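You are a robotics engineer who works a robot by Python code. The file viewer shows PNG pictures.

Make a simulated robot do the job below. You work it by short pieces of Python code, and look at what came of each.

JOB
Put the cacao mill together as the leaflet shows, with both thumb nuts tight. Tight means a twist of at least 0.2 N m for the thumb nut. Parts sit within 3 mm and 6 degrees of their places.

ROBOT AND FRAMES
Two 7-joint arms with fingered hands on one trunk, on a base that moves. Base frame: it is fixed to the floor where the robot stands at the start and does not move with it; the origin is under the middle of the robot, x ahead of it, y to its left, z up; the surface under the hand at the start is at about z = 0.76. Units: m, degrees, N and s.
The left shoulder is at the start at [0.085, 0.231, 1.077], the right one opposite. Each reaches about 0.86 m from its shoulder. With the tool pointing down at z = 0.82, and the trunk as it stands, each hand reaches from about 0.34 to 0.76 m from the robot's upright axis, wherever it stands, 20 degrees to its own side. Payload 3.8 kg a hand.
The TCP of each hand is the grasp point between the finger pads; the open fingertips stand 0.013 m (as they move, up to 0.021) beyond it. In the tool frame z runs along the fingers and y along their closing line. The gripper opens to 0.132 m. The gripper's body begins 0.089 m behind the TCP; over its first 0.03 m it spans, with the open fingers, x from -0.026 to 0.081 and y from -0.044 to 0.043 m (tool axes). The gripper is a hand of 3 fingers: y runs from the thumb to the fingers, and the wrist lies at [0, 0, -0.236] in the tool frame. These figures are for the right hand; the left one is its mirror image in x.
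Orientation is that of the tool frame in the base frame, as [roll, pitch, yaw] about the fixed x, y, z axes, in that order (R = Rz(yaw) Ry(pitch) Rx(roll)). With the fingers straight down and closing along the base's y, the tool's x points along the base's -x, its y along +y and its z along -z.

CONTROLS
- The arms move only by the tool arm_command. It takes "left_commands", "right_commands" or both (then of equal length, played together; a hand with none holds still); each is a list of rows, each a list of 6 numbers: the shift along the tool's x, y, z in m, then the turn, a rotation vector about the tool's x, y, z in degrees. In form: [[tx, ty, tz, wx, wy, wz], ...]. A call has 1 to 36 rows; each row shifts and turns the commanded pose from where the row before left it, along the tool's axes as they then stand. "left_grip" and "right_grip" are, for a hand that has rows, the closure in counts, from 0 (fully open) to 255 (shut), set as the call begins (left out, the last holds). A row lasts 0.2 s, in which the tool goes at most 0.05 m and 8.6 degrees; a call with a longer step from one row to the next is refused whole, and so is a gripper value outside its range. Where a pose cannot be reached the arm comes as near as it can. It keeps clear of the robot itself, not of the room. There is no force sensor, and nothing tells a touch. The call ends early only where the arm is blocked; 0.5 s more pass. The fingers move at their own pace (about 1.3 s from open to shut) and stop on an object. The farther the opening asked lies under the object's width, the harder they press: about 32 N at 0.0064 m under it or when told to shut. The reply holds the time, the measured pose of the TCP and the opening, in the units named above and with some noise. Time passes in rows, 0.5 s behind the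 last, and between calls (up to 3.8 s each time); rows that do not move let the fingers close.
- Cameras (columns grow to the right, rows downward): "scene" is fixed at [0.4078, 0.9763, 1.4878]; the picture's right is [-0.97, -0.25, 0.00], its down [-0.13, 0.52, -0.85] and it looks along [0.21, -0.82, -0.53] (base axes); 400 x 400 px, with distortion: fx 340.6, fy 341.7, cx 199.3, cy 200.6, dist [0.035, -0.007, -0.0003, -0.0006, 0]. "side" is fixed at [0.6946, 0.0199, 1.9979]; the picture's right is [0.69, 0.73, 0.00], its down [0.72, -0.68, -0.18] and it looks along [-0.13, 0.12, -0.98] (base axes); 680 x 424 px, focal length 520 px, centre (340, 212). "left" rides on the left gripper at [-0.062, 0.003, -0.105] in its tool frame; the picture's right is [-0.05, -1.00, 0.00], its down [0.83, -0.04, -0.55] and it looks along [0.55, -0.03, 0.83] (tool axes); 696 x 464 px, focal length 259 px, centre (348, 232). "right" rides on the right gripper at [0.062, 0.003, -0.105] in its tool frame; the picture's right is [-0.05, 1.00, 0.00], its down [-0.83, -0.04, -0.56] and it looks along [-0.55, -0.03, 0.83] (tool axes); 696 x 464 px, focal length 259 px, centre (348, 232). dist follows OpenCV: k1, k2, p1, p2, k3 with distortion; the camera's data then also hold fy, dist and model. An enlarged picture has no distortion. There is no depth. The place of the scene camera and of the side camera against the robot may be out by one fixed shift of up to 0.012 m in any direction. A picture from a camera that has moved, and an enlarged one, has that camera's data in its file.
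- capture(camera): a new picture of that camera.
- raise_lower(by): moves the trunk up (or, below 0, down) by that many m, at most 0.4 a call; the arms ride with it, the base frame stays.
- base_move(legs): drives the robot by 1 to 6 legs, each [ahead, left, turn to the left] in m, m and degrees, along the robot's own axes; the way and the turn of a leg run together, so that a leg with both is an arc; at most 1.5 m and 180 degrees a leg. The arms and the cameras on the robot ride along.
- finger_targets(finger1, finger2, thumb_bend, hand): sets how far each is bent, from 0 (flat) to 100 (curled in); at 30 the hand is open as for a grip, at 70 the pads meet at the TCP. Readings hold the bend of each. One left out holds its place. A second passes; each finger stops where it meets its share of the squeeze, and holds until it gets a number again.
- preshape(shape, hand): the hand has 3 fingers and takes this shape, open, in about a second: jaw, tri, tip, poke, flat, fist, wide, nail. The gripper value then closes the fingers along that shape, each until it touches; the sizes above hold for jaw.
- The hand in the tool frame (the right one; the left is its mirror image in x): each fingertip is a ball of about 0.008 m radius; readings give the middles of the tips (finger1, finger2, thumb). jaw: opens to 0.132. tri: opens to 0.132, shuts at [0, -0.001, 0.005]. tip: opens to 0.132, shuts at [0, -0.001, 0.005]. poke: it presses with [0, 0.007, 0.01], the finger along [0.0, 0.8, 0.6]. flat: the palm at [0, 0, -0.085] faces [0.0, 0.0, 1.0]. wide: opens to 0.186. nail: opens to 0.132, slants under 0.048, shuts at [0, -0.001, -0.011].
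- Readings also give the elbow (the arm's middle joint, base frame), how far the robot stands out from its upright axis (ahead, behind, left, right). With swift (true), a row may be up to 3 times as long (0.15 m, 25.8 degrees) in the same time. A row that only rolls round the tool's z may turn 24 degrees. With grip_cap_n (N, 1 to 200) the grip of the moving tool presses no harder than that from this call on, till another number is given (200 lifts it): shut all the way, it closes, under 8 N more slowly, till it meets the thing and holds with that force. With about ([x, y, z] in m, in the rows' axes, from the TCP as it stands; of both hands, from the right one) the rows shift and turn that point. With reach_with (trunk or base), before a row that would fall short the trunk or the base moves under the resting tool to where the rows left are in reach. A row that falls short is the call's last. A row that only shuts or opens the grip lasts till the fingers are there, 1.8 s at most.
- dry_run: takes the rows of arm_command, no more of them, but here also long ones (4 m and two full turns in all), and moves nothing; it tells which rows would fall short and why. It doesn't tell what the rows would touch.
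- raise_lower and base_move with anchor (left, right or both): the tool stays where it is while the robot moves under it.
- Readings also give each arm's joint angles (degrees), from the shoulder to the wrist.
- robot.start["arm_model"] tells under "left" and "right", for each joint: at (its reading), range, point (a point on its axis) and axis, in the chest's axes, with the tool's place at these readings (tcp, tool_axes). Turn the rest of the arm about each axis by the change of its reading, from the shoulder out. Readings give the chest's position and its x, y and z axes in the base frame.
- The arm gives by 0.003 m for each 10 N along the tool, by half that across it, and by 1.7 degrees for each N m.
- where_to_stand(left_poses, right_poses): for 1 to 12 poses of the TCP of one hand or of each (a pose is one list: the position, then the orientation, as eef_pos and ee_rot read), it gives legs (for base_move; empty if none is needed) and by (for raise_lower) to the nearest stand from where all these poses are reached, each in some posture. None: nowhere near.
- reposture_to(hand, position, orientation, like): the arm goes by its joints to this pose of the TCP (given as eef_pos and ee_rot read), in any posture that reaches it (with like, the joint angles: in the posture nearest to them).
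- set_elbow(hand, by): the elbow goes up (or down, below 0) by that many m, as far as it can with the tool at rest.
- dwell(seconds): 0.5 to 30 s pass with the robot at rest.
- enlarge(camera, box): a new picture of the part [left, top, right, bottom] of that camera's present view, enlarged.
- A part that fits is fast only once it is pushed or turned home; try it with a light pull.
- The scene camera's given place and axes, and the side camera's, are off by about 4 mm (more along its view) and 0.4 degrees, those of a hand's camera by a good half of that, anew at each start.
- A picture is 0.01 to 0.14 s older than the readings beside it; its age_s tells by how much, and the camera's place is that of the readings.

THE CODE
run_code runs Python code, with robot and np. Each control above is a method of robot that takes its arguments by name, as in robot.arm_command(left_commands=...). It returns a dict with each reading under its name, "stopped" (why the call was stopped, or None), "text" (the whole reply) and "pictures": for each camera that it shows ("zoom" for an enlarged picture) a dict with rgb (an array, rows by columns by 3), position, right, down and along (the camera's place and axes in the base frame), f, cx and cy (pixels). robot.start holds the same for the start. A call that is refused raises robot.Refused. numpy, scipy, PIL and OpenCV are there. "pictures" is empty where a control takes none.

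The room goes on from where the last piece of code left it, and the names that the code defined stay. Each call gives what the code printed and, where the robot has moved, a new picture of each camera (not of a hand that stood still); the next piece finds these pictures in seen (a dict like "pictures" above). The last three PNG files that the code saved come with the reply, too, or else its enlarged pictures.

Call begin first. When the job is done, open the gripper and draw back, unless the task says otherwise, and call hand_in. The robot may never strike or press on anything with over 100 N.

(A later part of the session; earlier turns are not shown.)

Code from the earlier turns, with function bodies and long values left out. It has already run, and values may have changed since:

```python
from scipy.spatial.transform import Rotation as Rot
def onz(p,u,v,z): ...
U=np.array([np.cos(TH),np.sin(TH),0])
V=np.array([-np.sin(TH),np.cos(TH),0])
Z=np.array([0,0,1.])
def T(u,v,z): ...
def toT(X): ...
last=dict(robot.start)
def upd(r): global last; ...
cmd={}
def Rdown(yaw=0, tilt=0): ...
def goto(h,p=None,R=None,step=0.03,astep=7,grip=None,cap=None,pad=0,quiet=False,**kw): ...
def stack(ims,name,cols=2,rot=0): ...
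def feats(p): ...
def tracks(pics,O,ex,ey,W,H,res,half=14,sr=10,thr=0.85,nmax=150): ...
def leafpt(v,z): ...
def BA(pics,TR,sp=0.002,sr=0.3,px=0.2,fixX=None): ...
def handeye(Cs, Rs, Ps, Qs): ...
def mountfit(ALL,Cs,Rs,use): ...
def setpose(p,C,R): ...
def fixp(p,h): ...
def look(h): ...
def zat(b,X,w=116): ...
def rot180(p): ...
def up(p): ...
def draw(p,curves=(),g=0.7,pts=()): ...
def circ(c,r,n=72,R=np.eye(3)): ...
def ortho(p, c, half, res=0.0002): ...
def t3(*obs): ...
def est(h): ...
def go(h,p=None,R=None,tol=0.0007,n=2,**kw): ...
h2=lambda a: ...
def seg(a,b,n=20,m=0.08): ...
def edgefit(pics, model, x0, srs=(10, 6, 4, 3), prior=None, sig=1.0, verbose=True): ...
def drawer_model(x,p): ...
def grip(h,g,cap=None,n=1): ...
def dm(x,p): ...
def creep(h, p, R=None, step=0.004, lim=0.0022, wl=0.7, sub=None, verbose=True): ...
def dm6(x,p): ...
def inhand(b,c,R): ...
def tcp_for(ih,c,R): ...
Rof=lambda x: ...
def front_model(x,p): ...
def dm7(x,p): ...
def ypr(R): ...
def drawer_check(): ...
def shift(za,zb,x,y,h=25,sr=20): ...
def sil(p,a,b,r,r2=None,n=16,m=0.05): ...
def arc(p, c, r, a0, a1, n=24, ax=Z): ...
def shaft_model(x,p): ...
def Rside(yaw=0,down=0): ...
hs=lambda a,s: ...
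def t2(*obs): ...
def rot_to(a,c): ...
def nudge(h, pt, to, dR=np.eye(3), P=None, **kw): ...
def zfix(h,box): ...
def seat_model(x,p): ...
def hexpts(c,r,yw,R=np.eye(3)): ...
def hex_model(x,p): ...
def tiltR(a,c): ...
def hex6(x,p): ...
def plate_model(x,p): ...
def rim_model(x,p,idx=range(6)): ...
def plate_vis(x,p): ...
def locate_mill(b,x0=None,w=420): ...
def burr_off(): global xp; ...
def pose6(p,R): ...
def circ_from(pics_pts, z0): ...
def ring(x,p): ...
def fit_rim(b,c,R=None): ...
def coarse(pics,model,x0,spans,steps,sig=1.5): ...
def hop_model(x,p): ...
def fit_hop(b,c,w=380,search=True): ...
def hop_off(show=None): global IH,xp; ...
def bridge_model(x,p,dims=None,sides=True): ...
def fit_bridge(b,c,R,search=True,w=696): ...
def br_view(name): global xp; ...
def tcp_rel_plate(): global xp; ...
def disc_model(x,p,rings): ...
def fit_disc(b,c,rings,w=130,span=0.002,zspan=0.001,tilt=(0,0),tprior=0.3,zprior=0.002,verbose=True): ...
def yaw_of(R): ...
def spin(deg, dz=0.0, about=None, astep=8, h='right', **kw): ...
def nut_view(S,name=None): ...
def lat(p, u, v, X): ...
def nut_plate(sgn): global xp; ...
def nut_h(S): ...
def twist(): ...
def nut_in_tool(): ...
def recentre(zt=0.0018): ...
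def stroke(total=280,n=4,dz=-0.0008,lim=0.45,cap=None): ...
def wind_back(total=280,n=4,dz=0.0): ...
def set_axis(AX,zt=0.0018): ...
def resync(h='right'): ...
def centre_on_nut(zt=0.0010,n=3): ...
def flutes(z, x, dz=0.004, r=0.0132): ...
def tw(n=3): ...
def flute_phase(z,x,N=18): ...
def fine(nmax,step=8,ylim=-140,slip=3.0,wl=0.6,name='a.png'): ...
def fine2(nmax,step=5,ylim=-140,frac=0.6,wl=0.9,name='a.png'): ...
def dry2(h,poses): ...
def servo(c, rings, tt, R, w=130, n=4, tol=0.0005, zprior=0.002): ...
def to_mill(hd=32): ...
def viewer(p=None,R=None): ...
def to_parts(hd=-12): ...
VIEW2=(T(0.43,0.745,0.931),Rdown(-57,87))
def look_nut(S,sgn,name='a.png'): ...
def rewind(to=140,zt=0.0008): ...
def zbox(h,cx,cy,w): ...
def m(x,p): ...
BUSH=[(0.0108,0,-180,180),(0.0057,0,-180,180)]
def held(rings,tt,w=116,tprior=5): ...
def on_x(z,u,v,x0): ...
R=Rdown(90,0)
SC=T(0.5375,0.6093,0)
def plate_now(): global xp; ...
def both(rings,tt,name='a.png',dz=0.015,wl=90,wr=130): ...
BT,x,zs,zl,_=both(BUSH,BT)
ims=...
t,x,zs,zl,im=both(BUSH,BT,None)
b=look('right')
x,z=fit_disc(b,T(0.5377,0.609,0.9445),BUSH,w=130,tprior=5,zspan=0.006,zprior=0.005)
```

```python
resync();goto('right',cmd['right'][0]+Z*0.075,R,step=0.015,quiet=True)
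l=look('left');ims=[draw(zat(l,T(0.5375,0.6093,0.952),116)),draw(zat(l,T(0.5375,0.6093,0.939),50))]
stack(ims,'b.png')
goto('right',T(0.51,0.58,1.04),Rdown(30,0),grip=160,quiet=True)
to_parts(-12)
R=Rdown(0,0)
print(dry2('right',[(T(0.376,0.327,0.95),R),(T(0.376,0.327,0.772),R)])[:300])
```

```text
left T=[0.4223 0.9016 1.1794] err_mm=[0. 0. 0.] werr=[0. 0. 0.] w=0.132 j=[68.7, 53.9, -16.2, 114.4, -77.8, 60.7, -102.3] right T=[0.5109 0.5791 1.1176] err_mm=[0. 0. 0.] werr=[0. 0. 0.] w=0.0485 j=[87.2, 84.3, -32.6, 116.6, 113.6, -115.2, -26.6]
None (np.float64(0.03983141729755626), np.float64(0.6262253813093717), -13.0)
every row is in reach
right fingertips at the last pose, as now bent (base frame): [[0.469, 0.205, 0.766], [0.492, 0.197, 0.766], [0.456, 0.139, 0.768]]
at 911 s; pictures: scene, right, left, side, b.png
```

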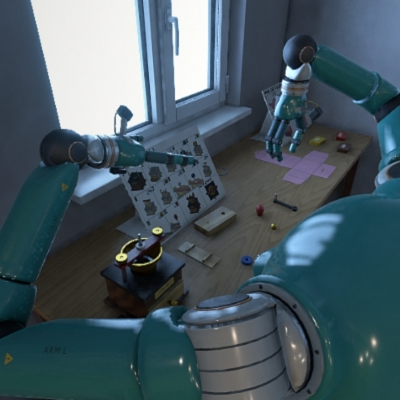

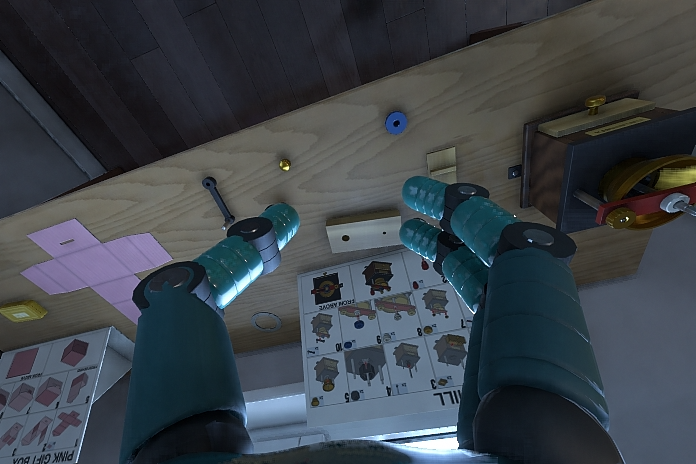

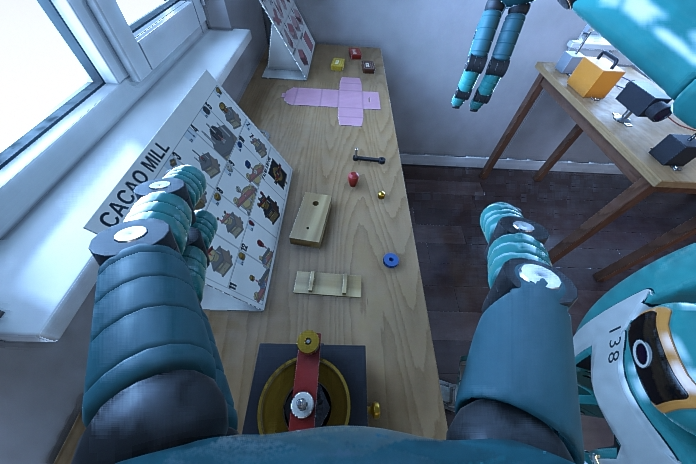

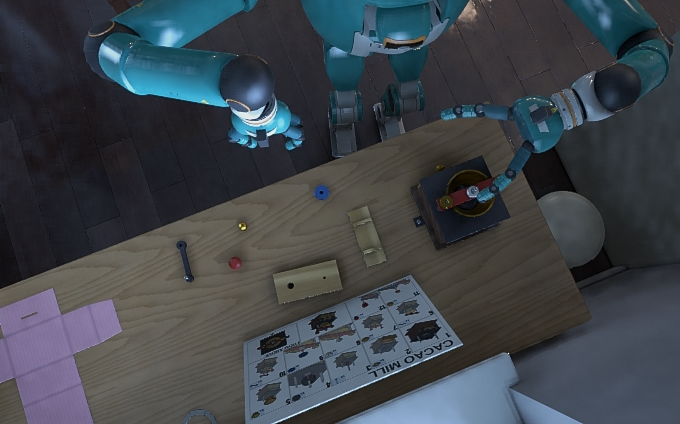

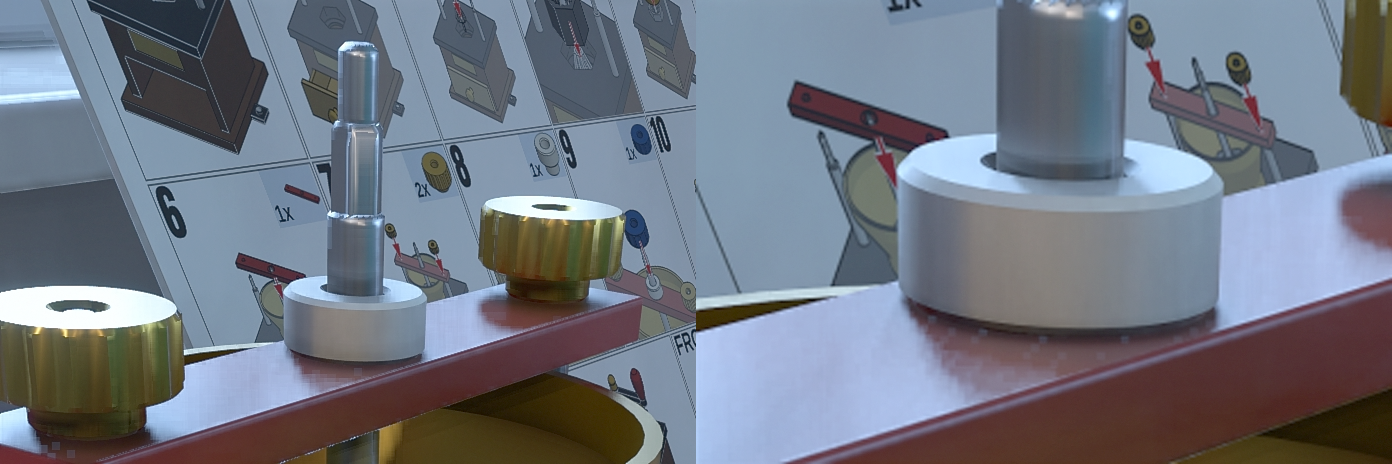

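```python
goto('right',T(0.376,0.327,0.95),R,quiet=True)
upd(robot.preshape(shape='nail',hand='right'));grip('right',165,cap=8,n=2)
go('right',T(0.378,0.327,0.85),R,n=0)
c=T(0.378,0.327,0.770);z1=up(zat(look('right'),c,116))
go('right',T(0.378,0.327,0.80),R,n=0)
z2=up(zat(look('right'),c,130))
stack([draw(z1),draw(z2),draw(zat(look('left'),c,50))],'a.png')
```

```text
grip 165 w 0.048 [60.0, 60.0, 42.0] [[0.0113, 0.031, -0.011], [-0.0122, 0.0308, -0.0109], [-0.0005, -0.0327, -0.0108]] None
right at [0.3755 0.3272 0.8502] e=[-2.5  0.2  0.2] w=[-0.04  0.14 -0.18] wid=0.0481 j=[69.4, 68.1, -58.0, 122.6, 78.9, -88.4, -34.1]
right at [0.3777 0.3273 0.8006] e=[-0.3  0.3  0.6] w=[-0.06  0.08 -0.15] wid=0.0481 j=[65.1, 65.3, -61.1, 119.6, 72.4, -84.4, -35.2]
at 918 s; pictures: scene, right, side, a.png
```

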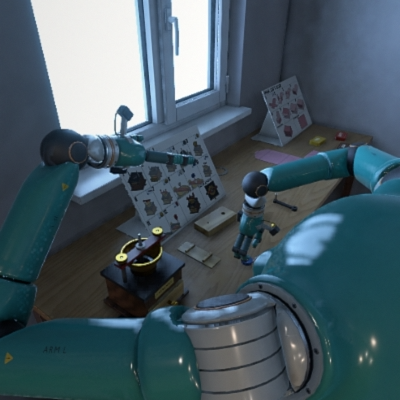

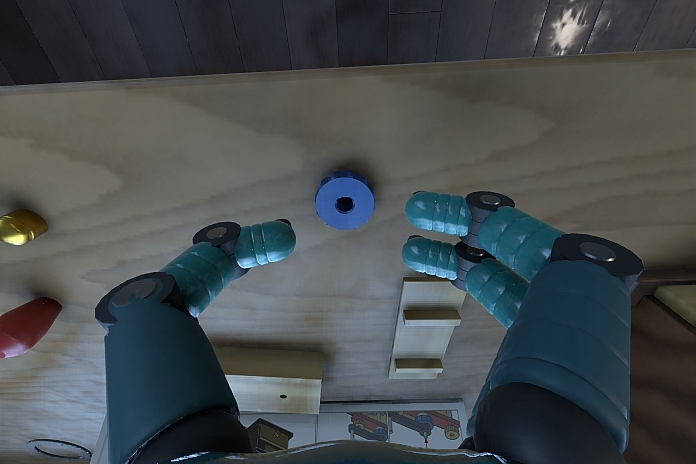

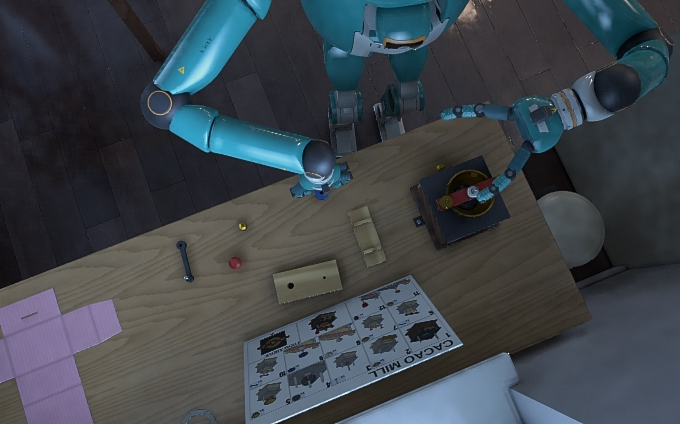

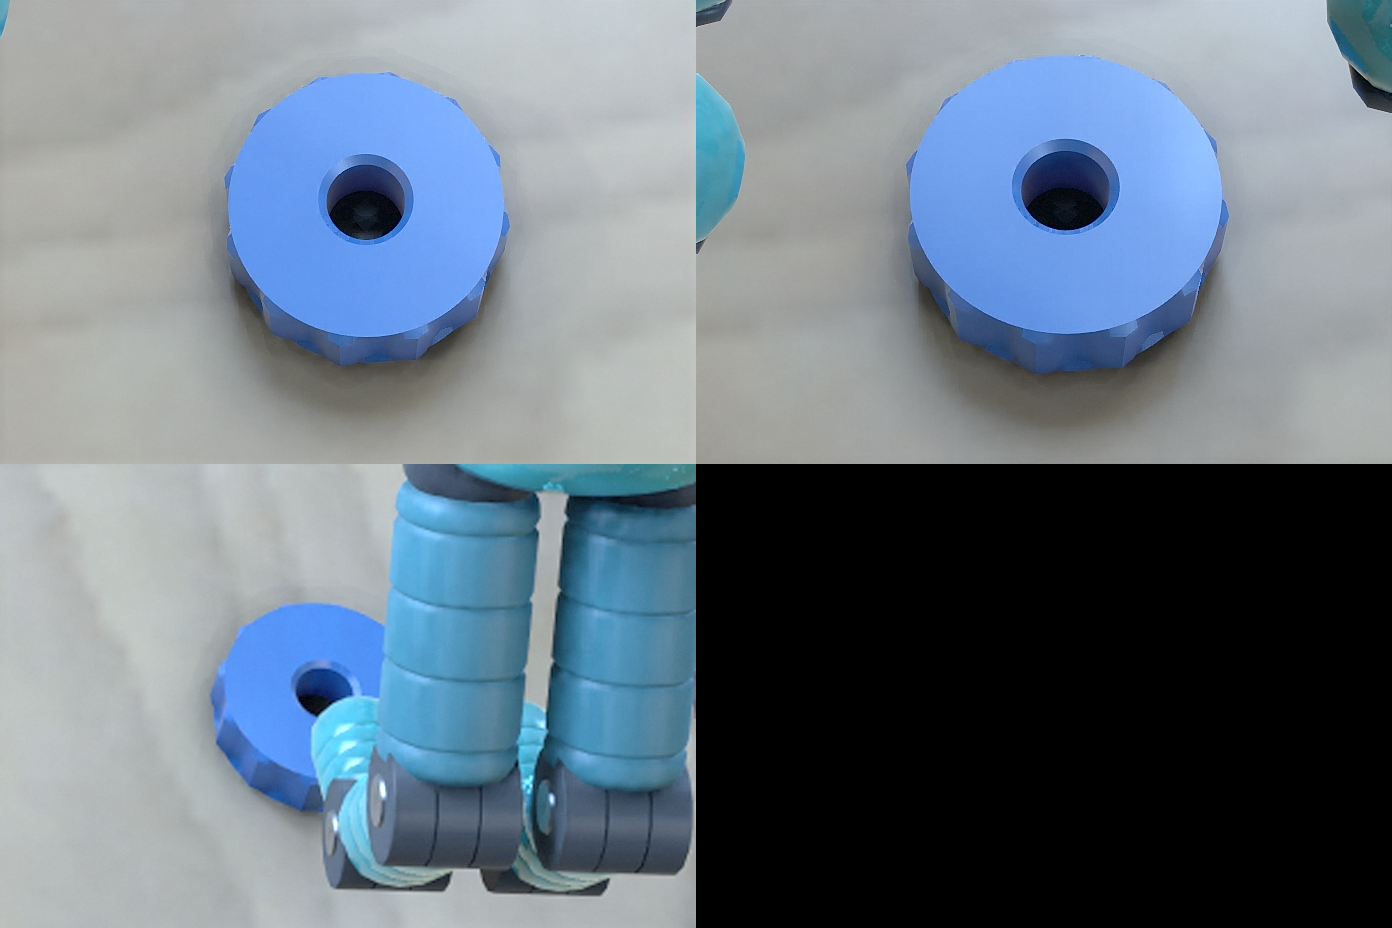

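```python
def m(x,p): return disc_model([x[0],x[1],x[2],0,0],p,[(x[3],0,-180,180),(x[4],0,-180,180)])
c0=onz(z2,1066-696,189,0.770);print(toT(c0))
x0=[*toT(c0),0.0168,0.0057]
xa=edgefit([z1],m,coarse([z1],m,x0,[.002,.002,0,0.001,0],[.0003,.0003,.001,0.0003,1],sig=2),srs=(4,3,2),prior=[.01,.01,.00001,.001,.001])
xb=edgefit([z2],m,coarse([z2],m,x0,[.002,.002,0,0.001,0],[.0003,.0003,.001,0.0003,1],sig=2),srs=(4,3,2),prior=[.01,.01,.00001,.001,.001])
print(np.round(xa*1e3,2).tolist(),np.round(xb*1e3,2).tolist())
cc=T(*xb[:3])
stack([draw(z1,m(xa,z1)),draw(z2,m(xb,z2)+[circ(cc-Z*0.010,0.0048),circ(cc-Z*0.0092,0.0177)])],'a.png')
```

```text
[0.3828 0.3241 0.77  ]
fit [0.3817 0.3242 0.77   0.017  0.0059] med px 0.06 inl 0.99
fit [0.3833 0.3241 0.77   0.017  0.0059] med px 0.05 inl 1.0
[381.7, 324.23, 770.0, 17.04, 5.9] [383.29, 324.13, 770.0, 16.99, 5.88]
at 918 s; pictures: a.png
```

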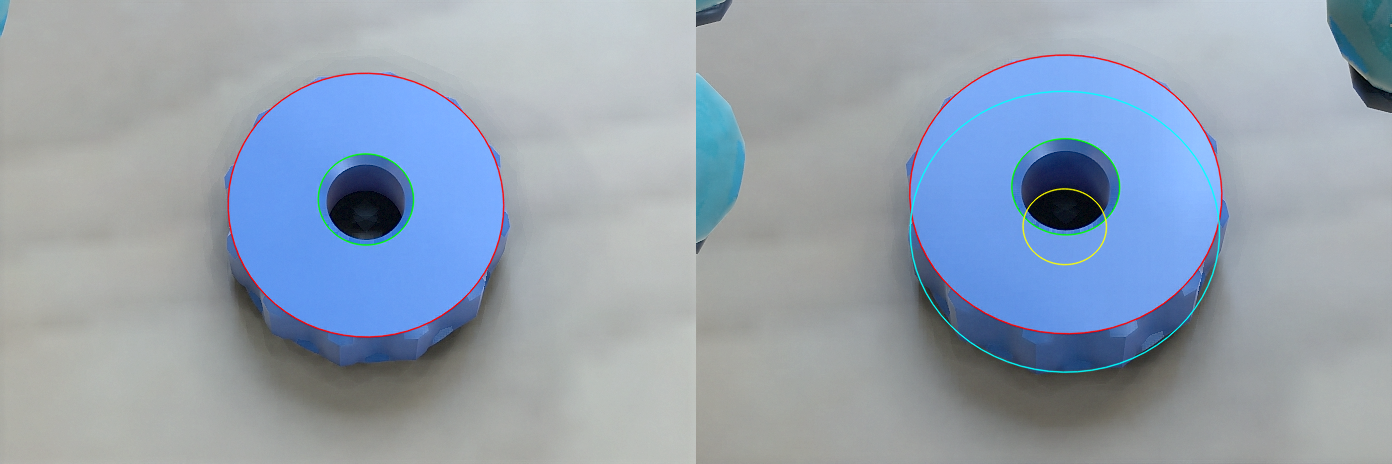

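```python
RING=[(0.0170,0,-180,180),(0.0059,0,-180,180)]
c=T(*xb[:3])
c,z=servo(c,RING,np.array([0.0,0.0007,0.003]),R,n=2,w=150)
c,z=servo(c,RING,np.array([0.0,0.0007,-0.009]),R,n=3,w=150)
R2=R@Rot.from_rotvec([-0.7,0,0],degrees=True).as_matrix()
resync();goto('right',cmd['right'][0],R2,quiet=True,pad=1)
BT,x,z=held(RING,np.array([0,0.0007,-0.009]),w=150)
t0=BT[2]
for i in range(6):
    goto('right',cmd['right'][0]-Z*0.001,R2,quiet=True,pad=1)
    BT,x,z=held(RING,BT,w=150)
    if BT[2]>t0-0.001*(i+1)+0.0012: break
stack([draw(up(zat(look('right'),c,200)))],'a.png',cols=1)
```

```text
in tool [-5.67 -3.17 30.78] [ 0.3834  0.3241  0.7699  0.0337 -0.0254]
in tool [0.37 0.54 2.34] [ 0.3827  0.3244  0.7703  0.0539 -0.0631]
in tool [0.36 0.54 2.34] [ 0.3827  0.3244  0.7703  0.0323 -0.0383]
in tool [-0.16  1.29 -9.2 ] [ 0.3824  0.3245  0.7697  0.0308 -0.0382]
in tool [-0.33  1.53 -9.21] [ 0.3823  0.3246  0.7696 -0.0098 -0.0389]
in tool [-0.2  1.6 -9.1] [ 0.3829  0.3252  0.7698  0.0718 -0.0019] lag [0.7 0.6 0.3] wid 0.0481
in tool [ -0.2   1.6 -10.1] [ 0.3829  0.3242  0.771   0.0088 -0.0509] lag [ 0.8 -0.3  1.5] wid 0.0481
in tool [ -0.2   1.6 -11.1] [0.3837 0.3241 0.77   0.0346 0.0376] lag [ 1.6 -0.4  0.5] wid 0.0481
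in tool [ -0.1   1.7 -12.3] [ 0.3825  0.3246  0.77    0.0084 -0.0347] lag [0.5 0.1 0.3] wid 0.0481
in tool [  0.6   1.1 -12.9] [ 0.3826  0.3245  0.7705  0.0436 -0.0484] lag [1.2 0.5 1.1] wid 0.0481
in tool [  0.6   1.1 -13. ] [ 0.3826  0.3245  0.7705  0.0491 -0.0067] lag [1.3 0.5 2.1] wid 0.0481
in tool [  0.6   1.6 -12.8] [ 0.3827  0.3244  0.7711  0.0514 -0.014 ] lag [ 1.4 -0.1  3.8] wid 0.0449
at 924 s; pictures: scene, right, side, a.png
```

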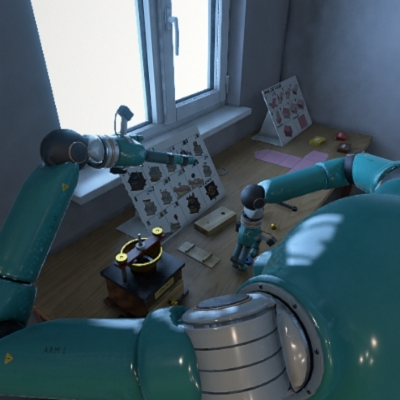

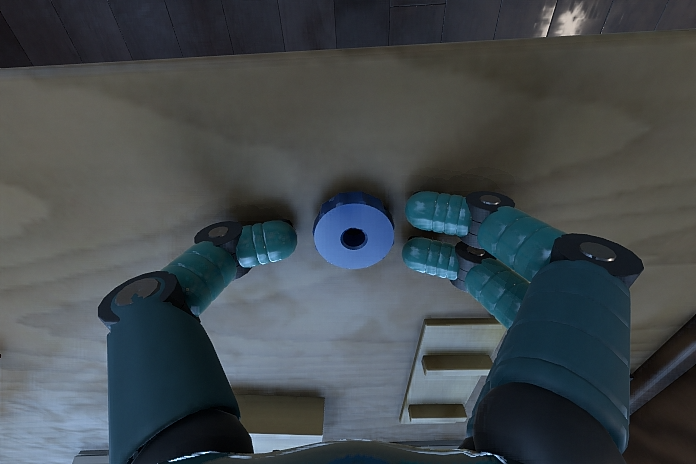

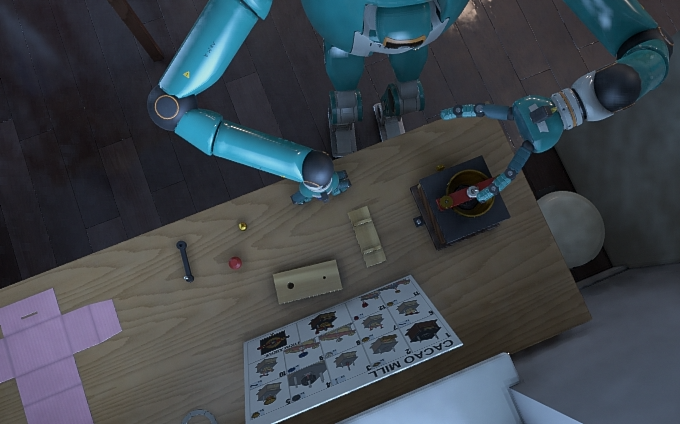

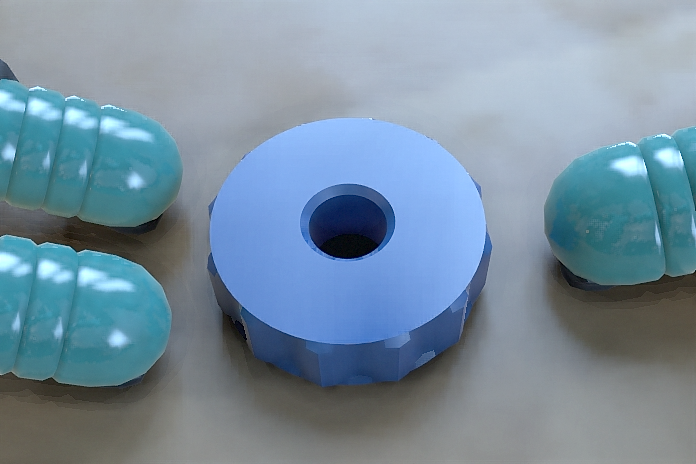

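```python
goto('right',cmd['right'][0]+Z*0.0013,R2,quiet=True,pad=1)
grip('right',255,cap=6,n=3)
BT,x,z=held(RING,BT,w=150);ims=[draw(z)]
goto('right',cmd['right'][0]+Z*0.007,R2,step=0.004,quiet=True)
for i in range(3):
    BT,x,z=held(RING,BT,w=150);upd(robot.dwell(seconds=6))
BT,x,z=held(RING,BT,w=150);print(last['right_fingertips'])
stack(ims+[draw(z)],'a.png')
```

```text
grip 255 w 0.0307 [67.0, 67.0, 47.0] [[0.0124, 0.0223, -0.0113], [-0.0126, 0.0218, -0.0104], [0.0001, -0.0247, -0.0129]] None
in tool [  0.9  -0.1 -13.5] [ 0.3818  0.3225  0.7698  0.0726 -0.0161] lag [ 0.8 -0.3  0.6] wid 0.0307
in tool [  0.9   0.3 -13.4] [0.3835 0.3236 0.7759 0.0142 0.594 ] lag [ 2.4  0.5 -0.2] wid 0.0292
in tool [  0.9   0.3 -13.4] [0.3835 0.3236 0.776  0.0001 0.6161] lag [ 2.4  0.5 -0.2] wid 0.0292
in tool [  0.9   0.3 -13.4] [ 0.3835  0.3236  0.776  -0.0016  0.6351] lag [ 2.4  0.5 -0.2] wid 0.0292
in tool [  0.9   0.3 -13.4] [ 0.3835  0.3236  0.776  -0.0105  0.6292] lag [ 2.4  0.5 -0.2] wid 0.0292
[[0.0124, 0.0223, -0.0113], [-0.0126, 0.0218, -0.0104], [0.0002, -0.0233, -0.0117]]
at 945 s; pictures: scene, right, side, a.png
```

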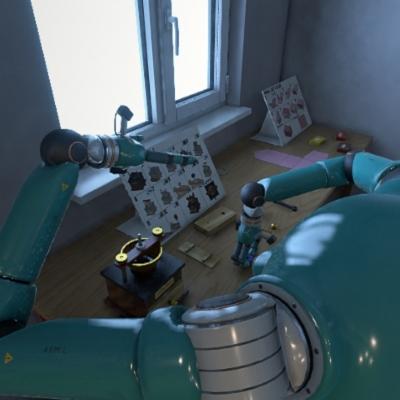

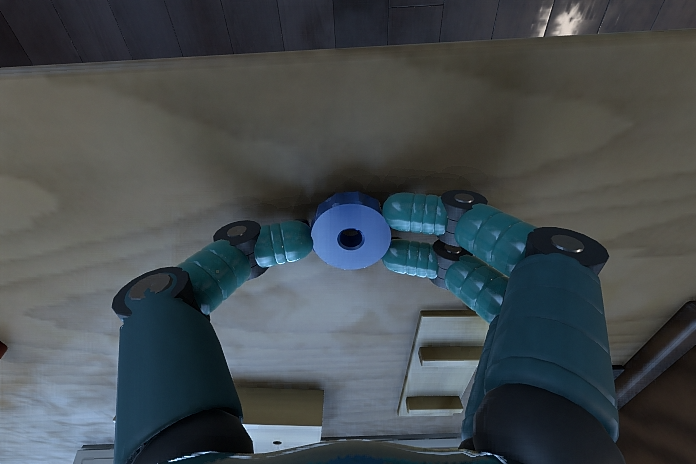

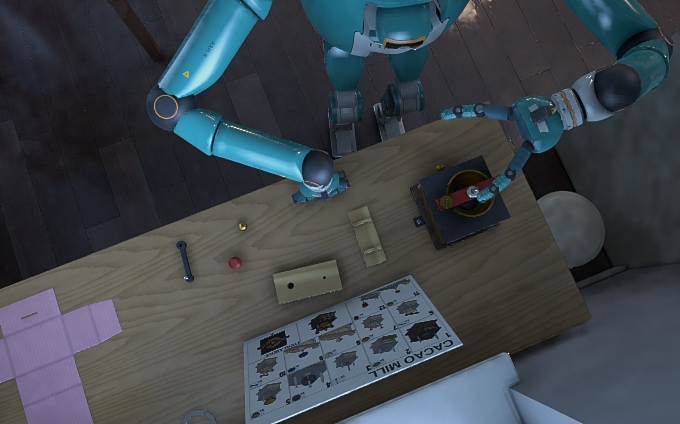

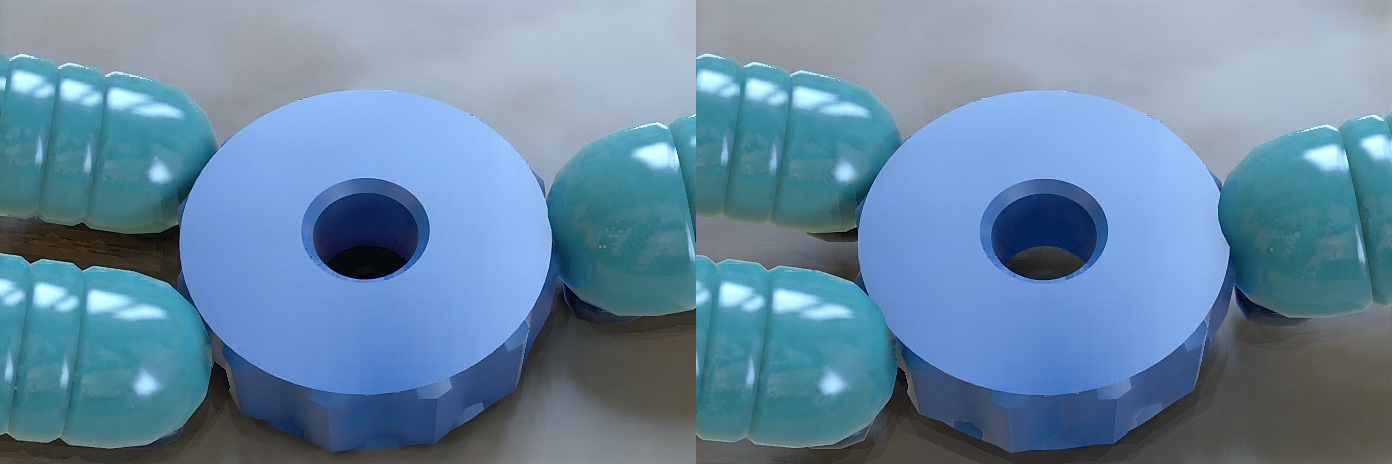

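```python
resync();goto('right',cmd['right'][0]+Z*0.05,R2,step=0.012,quiet=True)
goto('right',T(0.37,0.30,0.98),Rdown(0,0),quiet=True,step=0.025);goto('right',T(0.36,0.27,1.12),Rdown(-10,0),step=0.025)
BT,x,z=held(RING,BT,w=150)
to_mill();viewer(*VIEW2)
BT,x,z=held(RING,BT,w=150)
R=Rdown(90,0)
goto('right',SC+Z*1.025-R@BT,R,quiet=True)
go('right',SC+Z*0.993-R@BT,R,step=0.012,n=1)
def both(rings,tt,name='a.png',dz=0.015,wl=90,wr=130,w=116):
    t,x,z=held(rings,tt,w=w);c=T(*x[:3]);pl=plate_now();print('part-centre by plate',np.round((x[:3]-pl[:3])*1e3,1))
    b=look('right');zs=up(zat(b,c-Z*dz,wr));zl=zat(look('left'),T(0.5375,0.6093,x[2]-dz),wl)
    ims=[draw(zs,[seg(c,c-Z*0.06)]),draw(zl)]
    if name: stack(ims,name)
    return t,x,zs,zl,ims
BT,x,zs,zl,_=both(RING,BT,w=150,wr=180,wl=110)
```

```text
right T=[0.3598 0.2717 1.1209] err_mm=[-0.2  1.7  0.9] werr=[-0.1  0.3  0.4] w=0.0292 j=[101.6, 84.4, -50.8, 113.3, 114.4, -109.4, -34.2]
in tool [  0.8   0.3 -13.4] [ 0.3591  0.2719  1.1338  0.4934 -0.251 ] lag [-0.3  1.5  0.4] wid 0.0292
None (np.float64(0.03962504968187589), np.float64(0.6245379535606373), 31.8)
right T=[0.5163 0.5999 1.0411] err_mm=[0. 0. 0.] werr=[0. 0. 0.] w=0.0292 j=[105.0, 87.3, -36.4, 118.1, 117.7, -115.3, -27.9] left T=[0.4247 0.8948 1.1025] err_mm=[0. 0. 0.] werr=[0. 0. 0.] w=0.132 j=[78.5, 58.5, -11.4, 121.0, -79.0, 61.9, -95.3]
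left at [0.4286 0.7462 0.93  ] e=[-1.4  1.2 -1. ] w=[-0.02 -0.18  0.23] wid=0.132 j=[53.1, 33.3, -29.8, 123.7, -93.5, 41.1, -123.5]
in tool [  0.7   0.3 -13.5] [ 0.5161  0.5995  1.0545  0.2661 -0.2779] lag [ 0.5 -0.2 -0.1] wid 0.0292
right at [0.5379 0.6095 0.9796] e=[ 0.1 -0.4  0.1] w=[-0.02 -0.3  -0.21] wid=0.0292 j=[100.6, 89.6, -45.3, 120.8, 110.0, -104.5, -87.7]
in tool [  0.6   0.3 -13.4] [ 0.5375  0.6089  0.993  -0.4886 -0.182 ] lag [ 0.1 -0.4  0.1] wid 0.0292
part-centre by plate [ -1.    0.1 121.8]
at 961 s; pictures: scene, right, left, side, a.png
```

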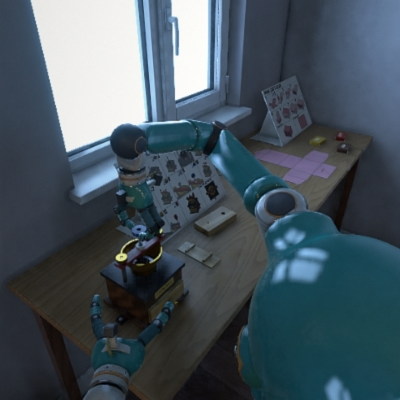

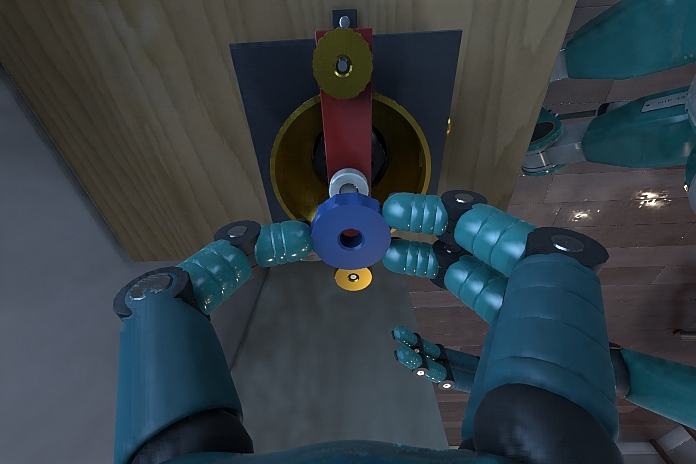

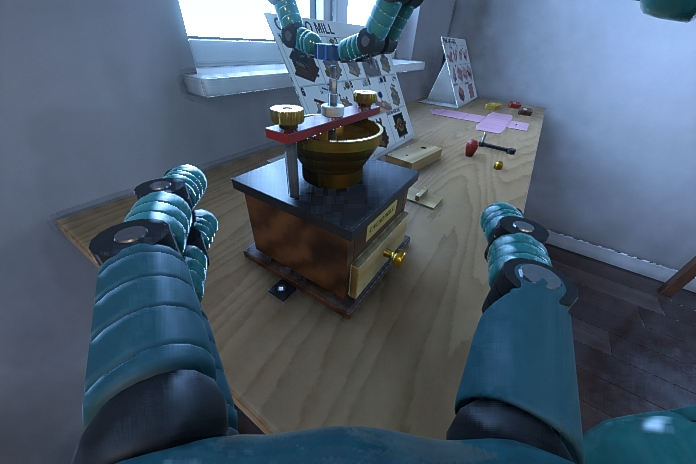

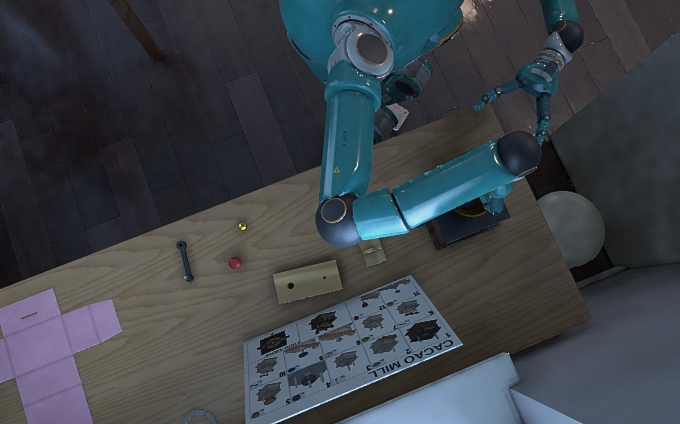

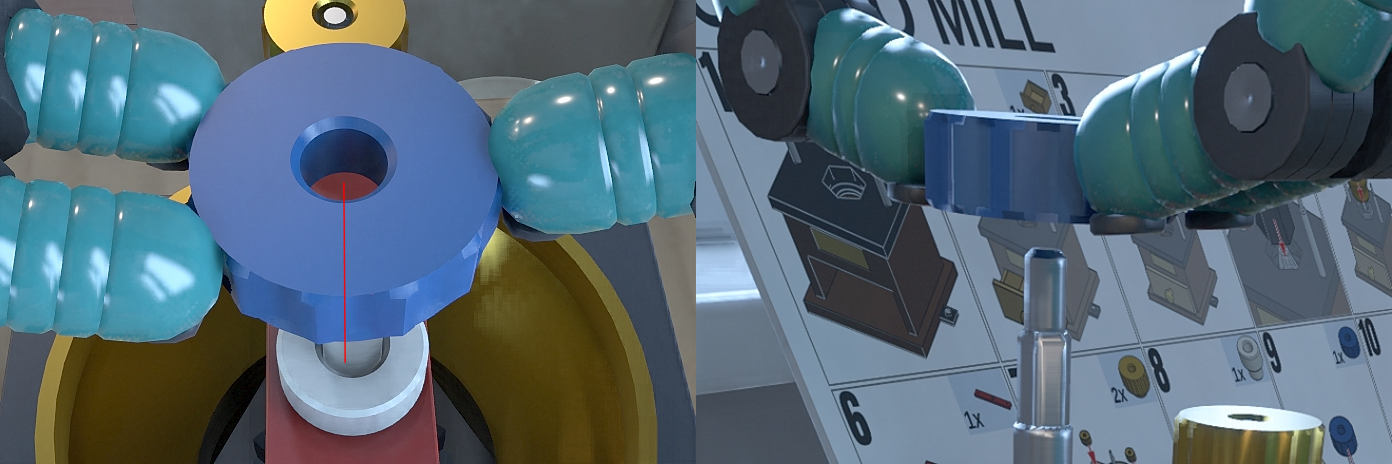

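```python
goto('right',cmd['right'][0]+U*0.0012-Z*0.002,R,quiet=True,pad=1)
ims=[]
for dz in (0.006,0.007,0.004,0.004,0.006,0.004,0.003):
    goto('right',cmd['right'][0]-Z*dz,R,step=0.003,quiet=True,pad=1)
    t,x,zs,zl,im=both(RING,BT,None,w=150,wr=180,wl=110,dz=0.008);ims=ims[-2:]+im
    if t[2]<BT[2]-0.001 or abs(x[3])>3 or abs(x[4])>3: print('shifted');break
stack(ims,'a.png')
```

```text
in tool [  0.6   0.3 -13.4] [ 0.5375  0.6087  0.9842 -0.4493 -0.1095] lag [-1.1 -0.7 -0.7] wid 0.0292
part-centre by plate [ -0.8   0.5 113.7]
in tool [  0.6   0.3 -13.4] [ 0.5368  0.6096  0.9762 -0.3842 -0.0399] lag [-1.8  0.2 -1.7] wid 0.0292
part-centre by plate [ -0.5   0.6 105.9]
in tool [  0.6   0.3 -13.4] [ 0.5387  0.6094  0.9734 -0.3968 -0.1357] lag [ 0.1  0.  -0.6] wid 0.0292
part-centre by plate [  0.4   1.2 102.9]
in tool [  0.6   0.3 -13.4] [ 0.5385  0.6101  0.9692 -0.3529 -0.1156] lag [-0.1  0.8 -0.8] wid 0.0292
part-centre by plate [ 0.3  1.2 98.2]
in tool [  0.6   0.3 -13.4] [ 0.5385  0.6094  0.9627 -0.5014 -0.1324] lag [-0.1  0.1 -1.3] wid 0.0292
part-centre by plate [ 0.5  1.1 91.8]
in tool [  0.6   0.3 -13.4] [ 0.5383  0.6081  0.9594 -0.5379 -0.0794] lag [-0.3 -1.2 -0.6] wid 0.0292
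part-centre by plate [ 0.2 -0.2 88.4]
in tool [  0.6   0.3 -13.4] [ 0.5385  0.6095  0.9556 -0.5125 -0.1984] lag [-0.1  0.2 -1.3] wid 0.0292
part-centre by plate [ 0.5  0.5 85.5]
at 967 s; pictures: scene, right, side, a.png
```

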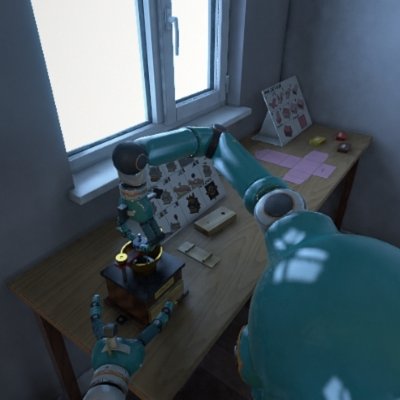

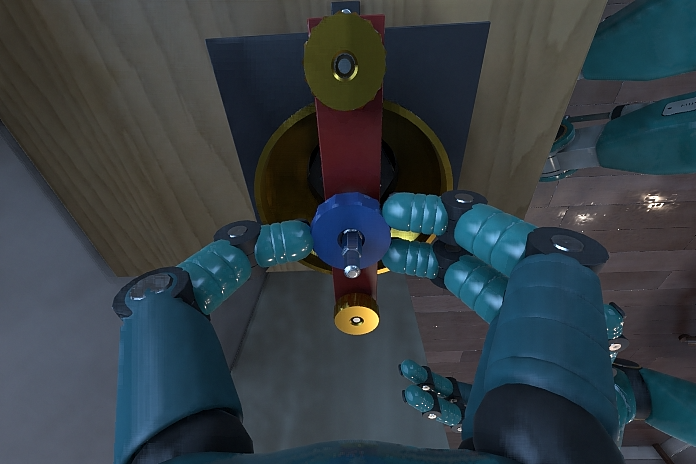

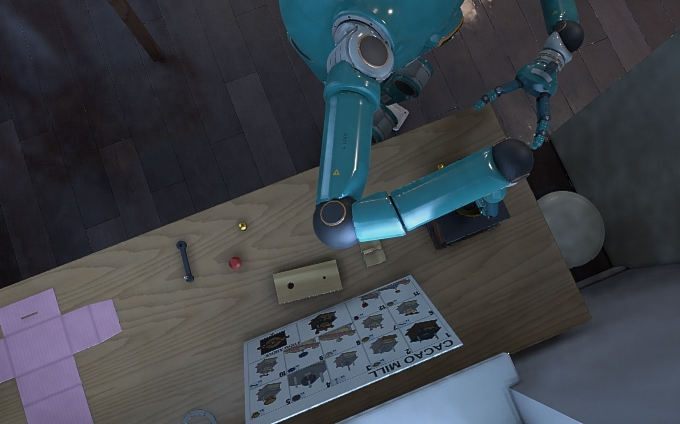

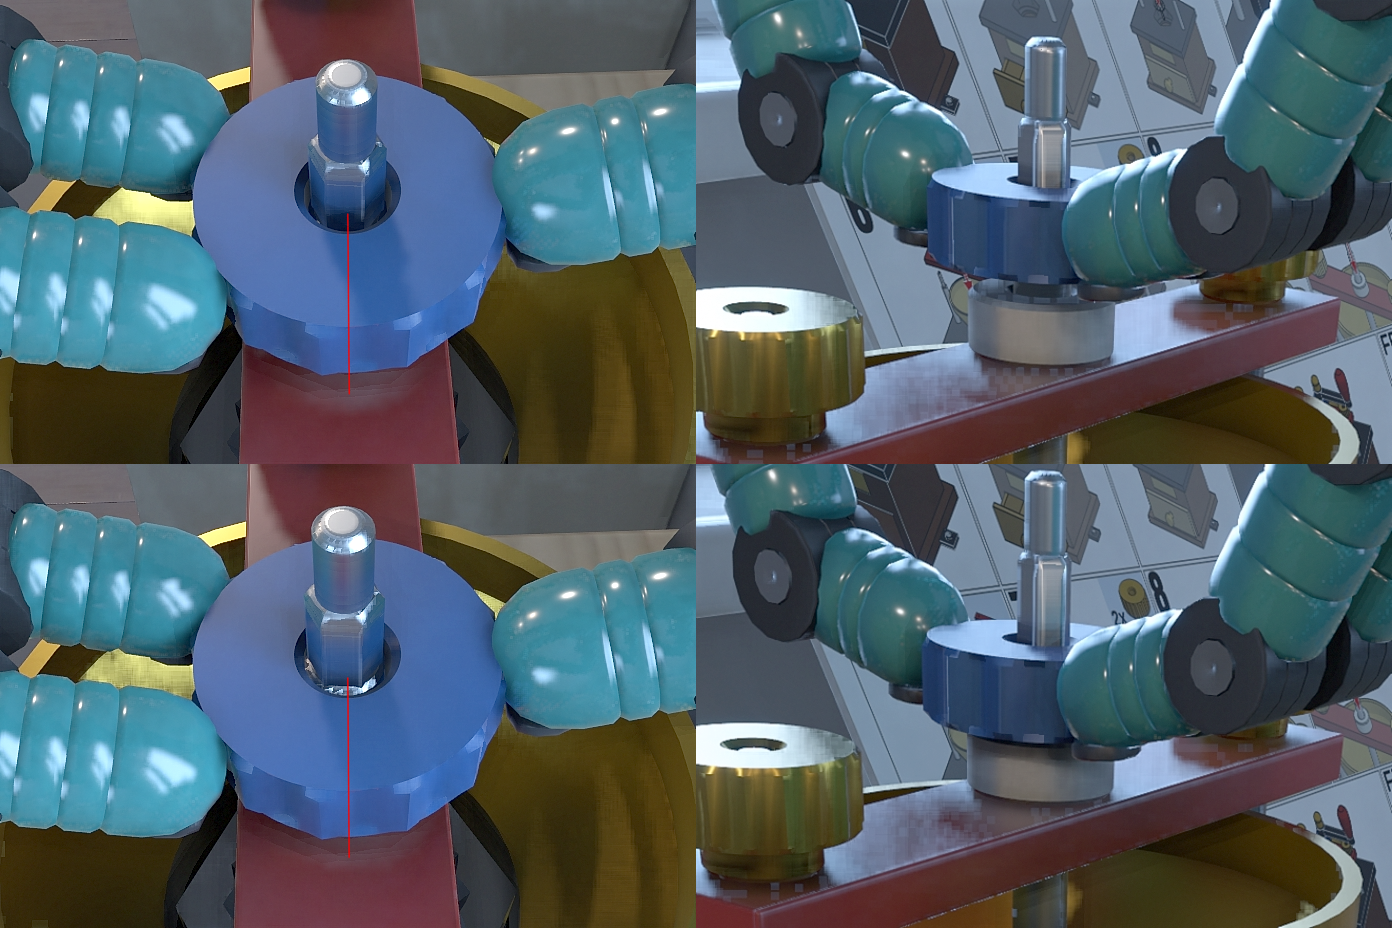

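```python
goto('right',cmd['right'][0]-Z*0.0015-U*0.0003,R,quiet=True,pad=1)
t,x,zs,zl,im=both(RING,BT,None,w=150,wr=180,wl=110,dz=0.008)
grip('right',255,cap=14,n=2)
for i in range(3):
    goto('right',cmd['right'][0]-Z*0.0013,R,quiet=True,pad=1)
    t,x,zs,zl,im=both(RING,t,None,w=150,wr=180,wl=110,dz=0.008)
goto('right',cmd['right'][0]+Z*0.002,R,quiet=True,pad=1)
grip('right',165,n=3)
resync();goto('right',cmd['right'][0]+Z*0.06,R,step=0.015,quiet=True)
l=look('left');stack(im+[draw(zat(l,T(0.5375,0.6093,0.955),116)),draw(zat(l,T(0.5375,0.6093,0.946),60))],'a.png')
```

```text
in tool [  0.6   0.6 -13.5] [ 0.5381  0.6094  0.9551 -2.3812  0.0688] lag [ 0.1  0.1 -0.4] wid 0.0286
part-centre by plate [-0.1  0.5 84.7]
grip 255 w 0.0274 [68.0, 67.0, 49.0] [[0.0119, 0.0199, -0.0116], [-0.0124, 0.0213, -0.0109], [-0.0002, -0.023, -0.0133]] None
in tool [  0.5   0.4 -14.1] [ 0.5382  0.6092  0.9557 -1.4777 -0.2212] lag [-0.2 -0.2  0.8] wid 0.027
part-centre by plate [ 0.5  0.8 84.6]
in tool [  0.6   0.3 -14.6] [ 0.5384  0.6097  0.9551 -0.7106 -0.0268] lag [-0.   0.2  1. ] wid 0.0271
part-centre by plate [ 0.5  0.8 84.5]
in tool [  0.6   0.2 -15.3] [ 0.5382  0.6094  0.9551 -0.4212 -0.0096] lag [-0.3  0.   1.6] wid 0.0273
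part-centre by plate [ 0.4  0.9 84.4]
grip 165 w 0.0478 [60.0, 60.0, 42.0] [[0.0116, 0.0314, -0.0115], [-0.0119, 0.0304, -0.0115], [0.0004, -0.032, -0.0115]] None
at 973 s; pictures: scene, right, side, a.png
```

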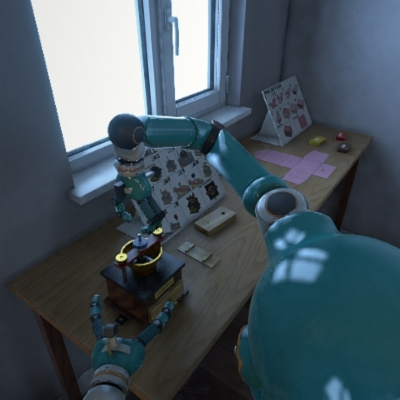

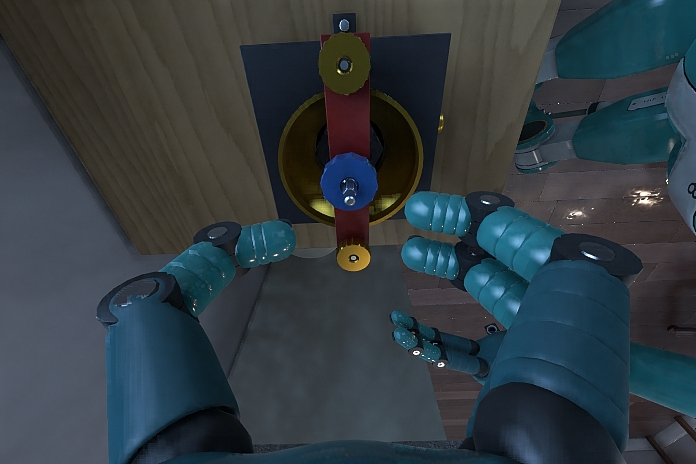

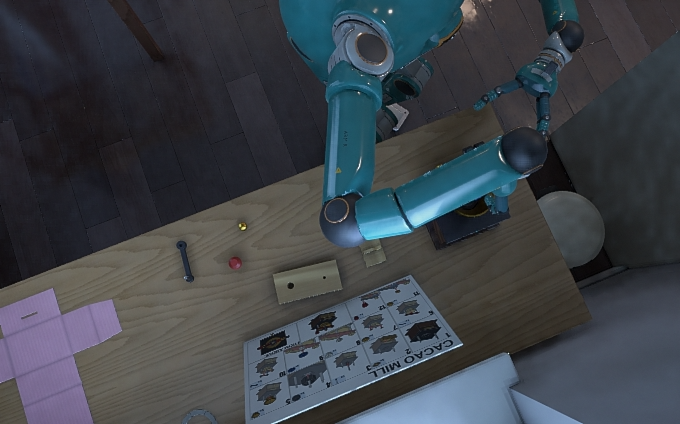

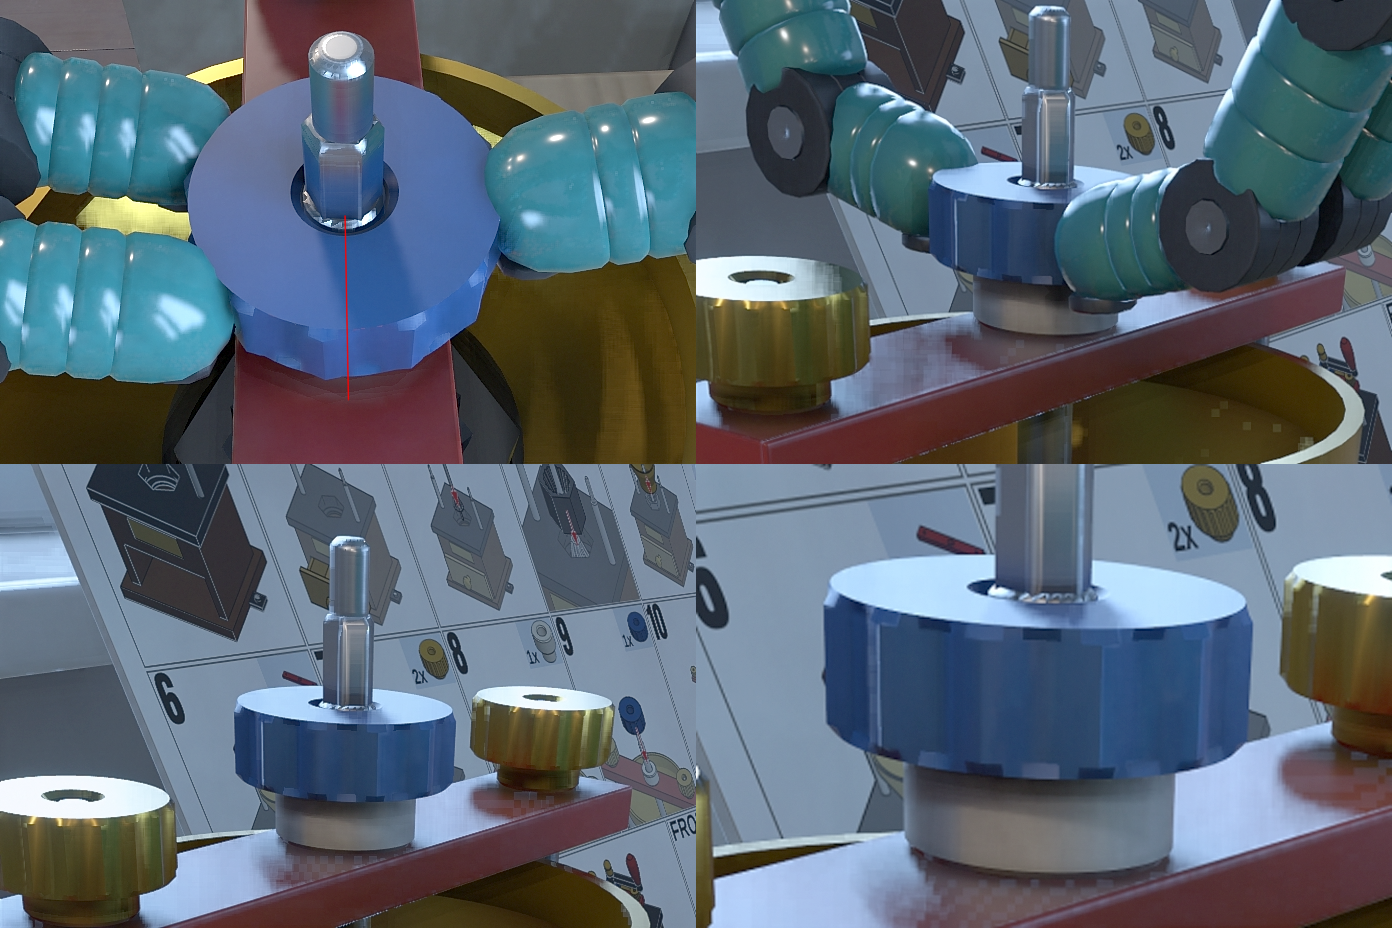

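```python
zhex=up(zat(look('right'),T(0.5375,0.6093,0.965),80));stack([draw(zhex)],'b.png',cols=1)
goto('right',T(0.51,0.58,1.04),Rdown(30,0),quiet=True)
to_parts(-18)
R=Rdown(-7,0)
print(dry2('right',[(T(0.40,0.0,0.95),R),(T(0.405,-0.035,0.76),R)])[:300])
goto('right',T(0.39,0.02,0.98),R,quiet=True);go('right',T(0.41,-0.035,0.86),R,n=0)
c=T(0.41,-0.035,0.77);b=look('right');z1=up(zat(b,c,260))
stack([draw(z1),draw(zat(look('left'),c,70))],'a.png')
```

```text
left T=[0.4224 0.8993 1.1783] err_mm=[0. 0. 0.] werr=[0. 0. 0.] w=0.132 j=[68.5, 54.7, -15.7, 115.2, -78.4, 60.8, -101.2] right T=[0.5098 0.5792 1.1177] err_mm=[0. 0. 0.] werr=[0. 0. 0.] w=0.0478 j=[88.6, 83.3, -33.5, 115.9, 113.7, -115.4, -26.6]
None (np.float64(0.03822561937963768), np.float64(0.6239979583484573), -19.0)
every row is in reach
right fingertips at the last pose, as now bent (base frame): [[0.369, -0.146, 0.772], [0.39, -0.157, 0.772], [0.35, -0.207, 0.773]]
right at [ 0.409  -0.0346  0.8581] e=[-1.   0.4 -1.9] w=[-0.02 -0.02 -0.24] wid=0.0478 j=[73.3, 69.3, -53.4, 55.0, 85.1, -86.3, -100.6]
at 986 s; pictures: scene, right, left, side, b.png, a.png
```

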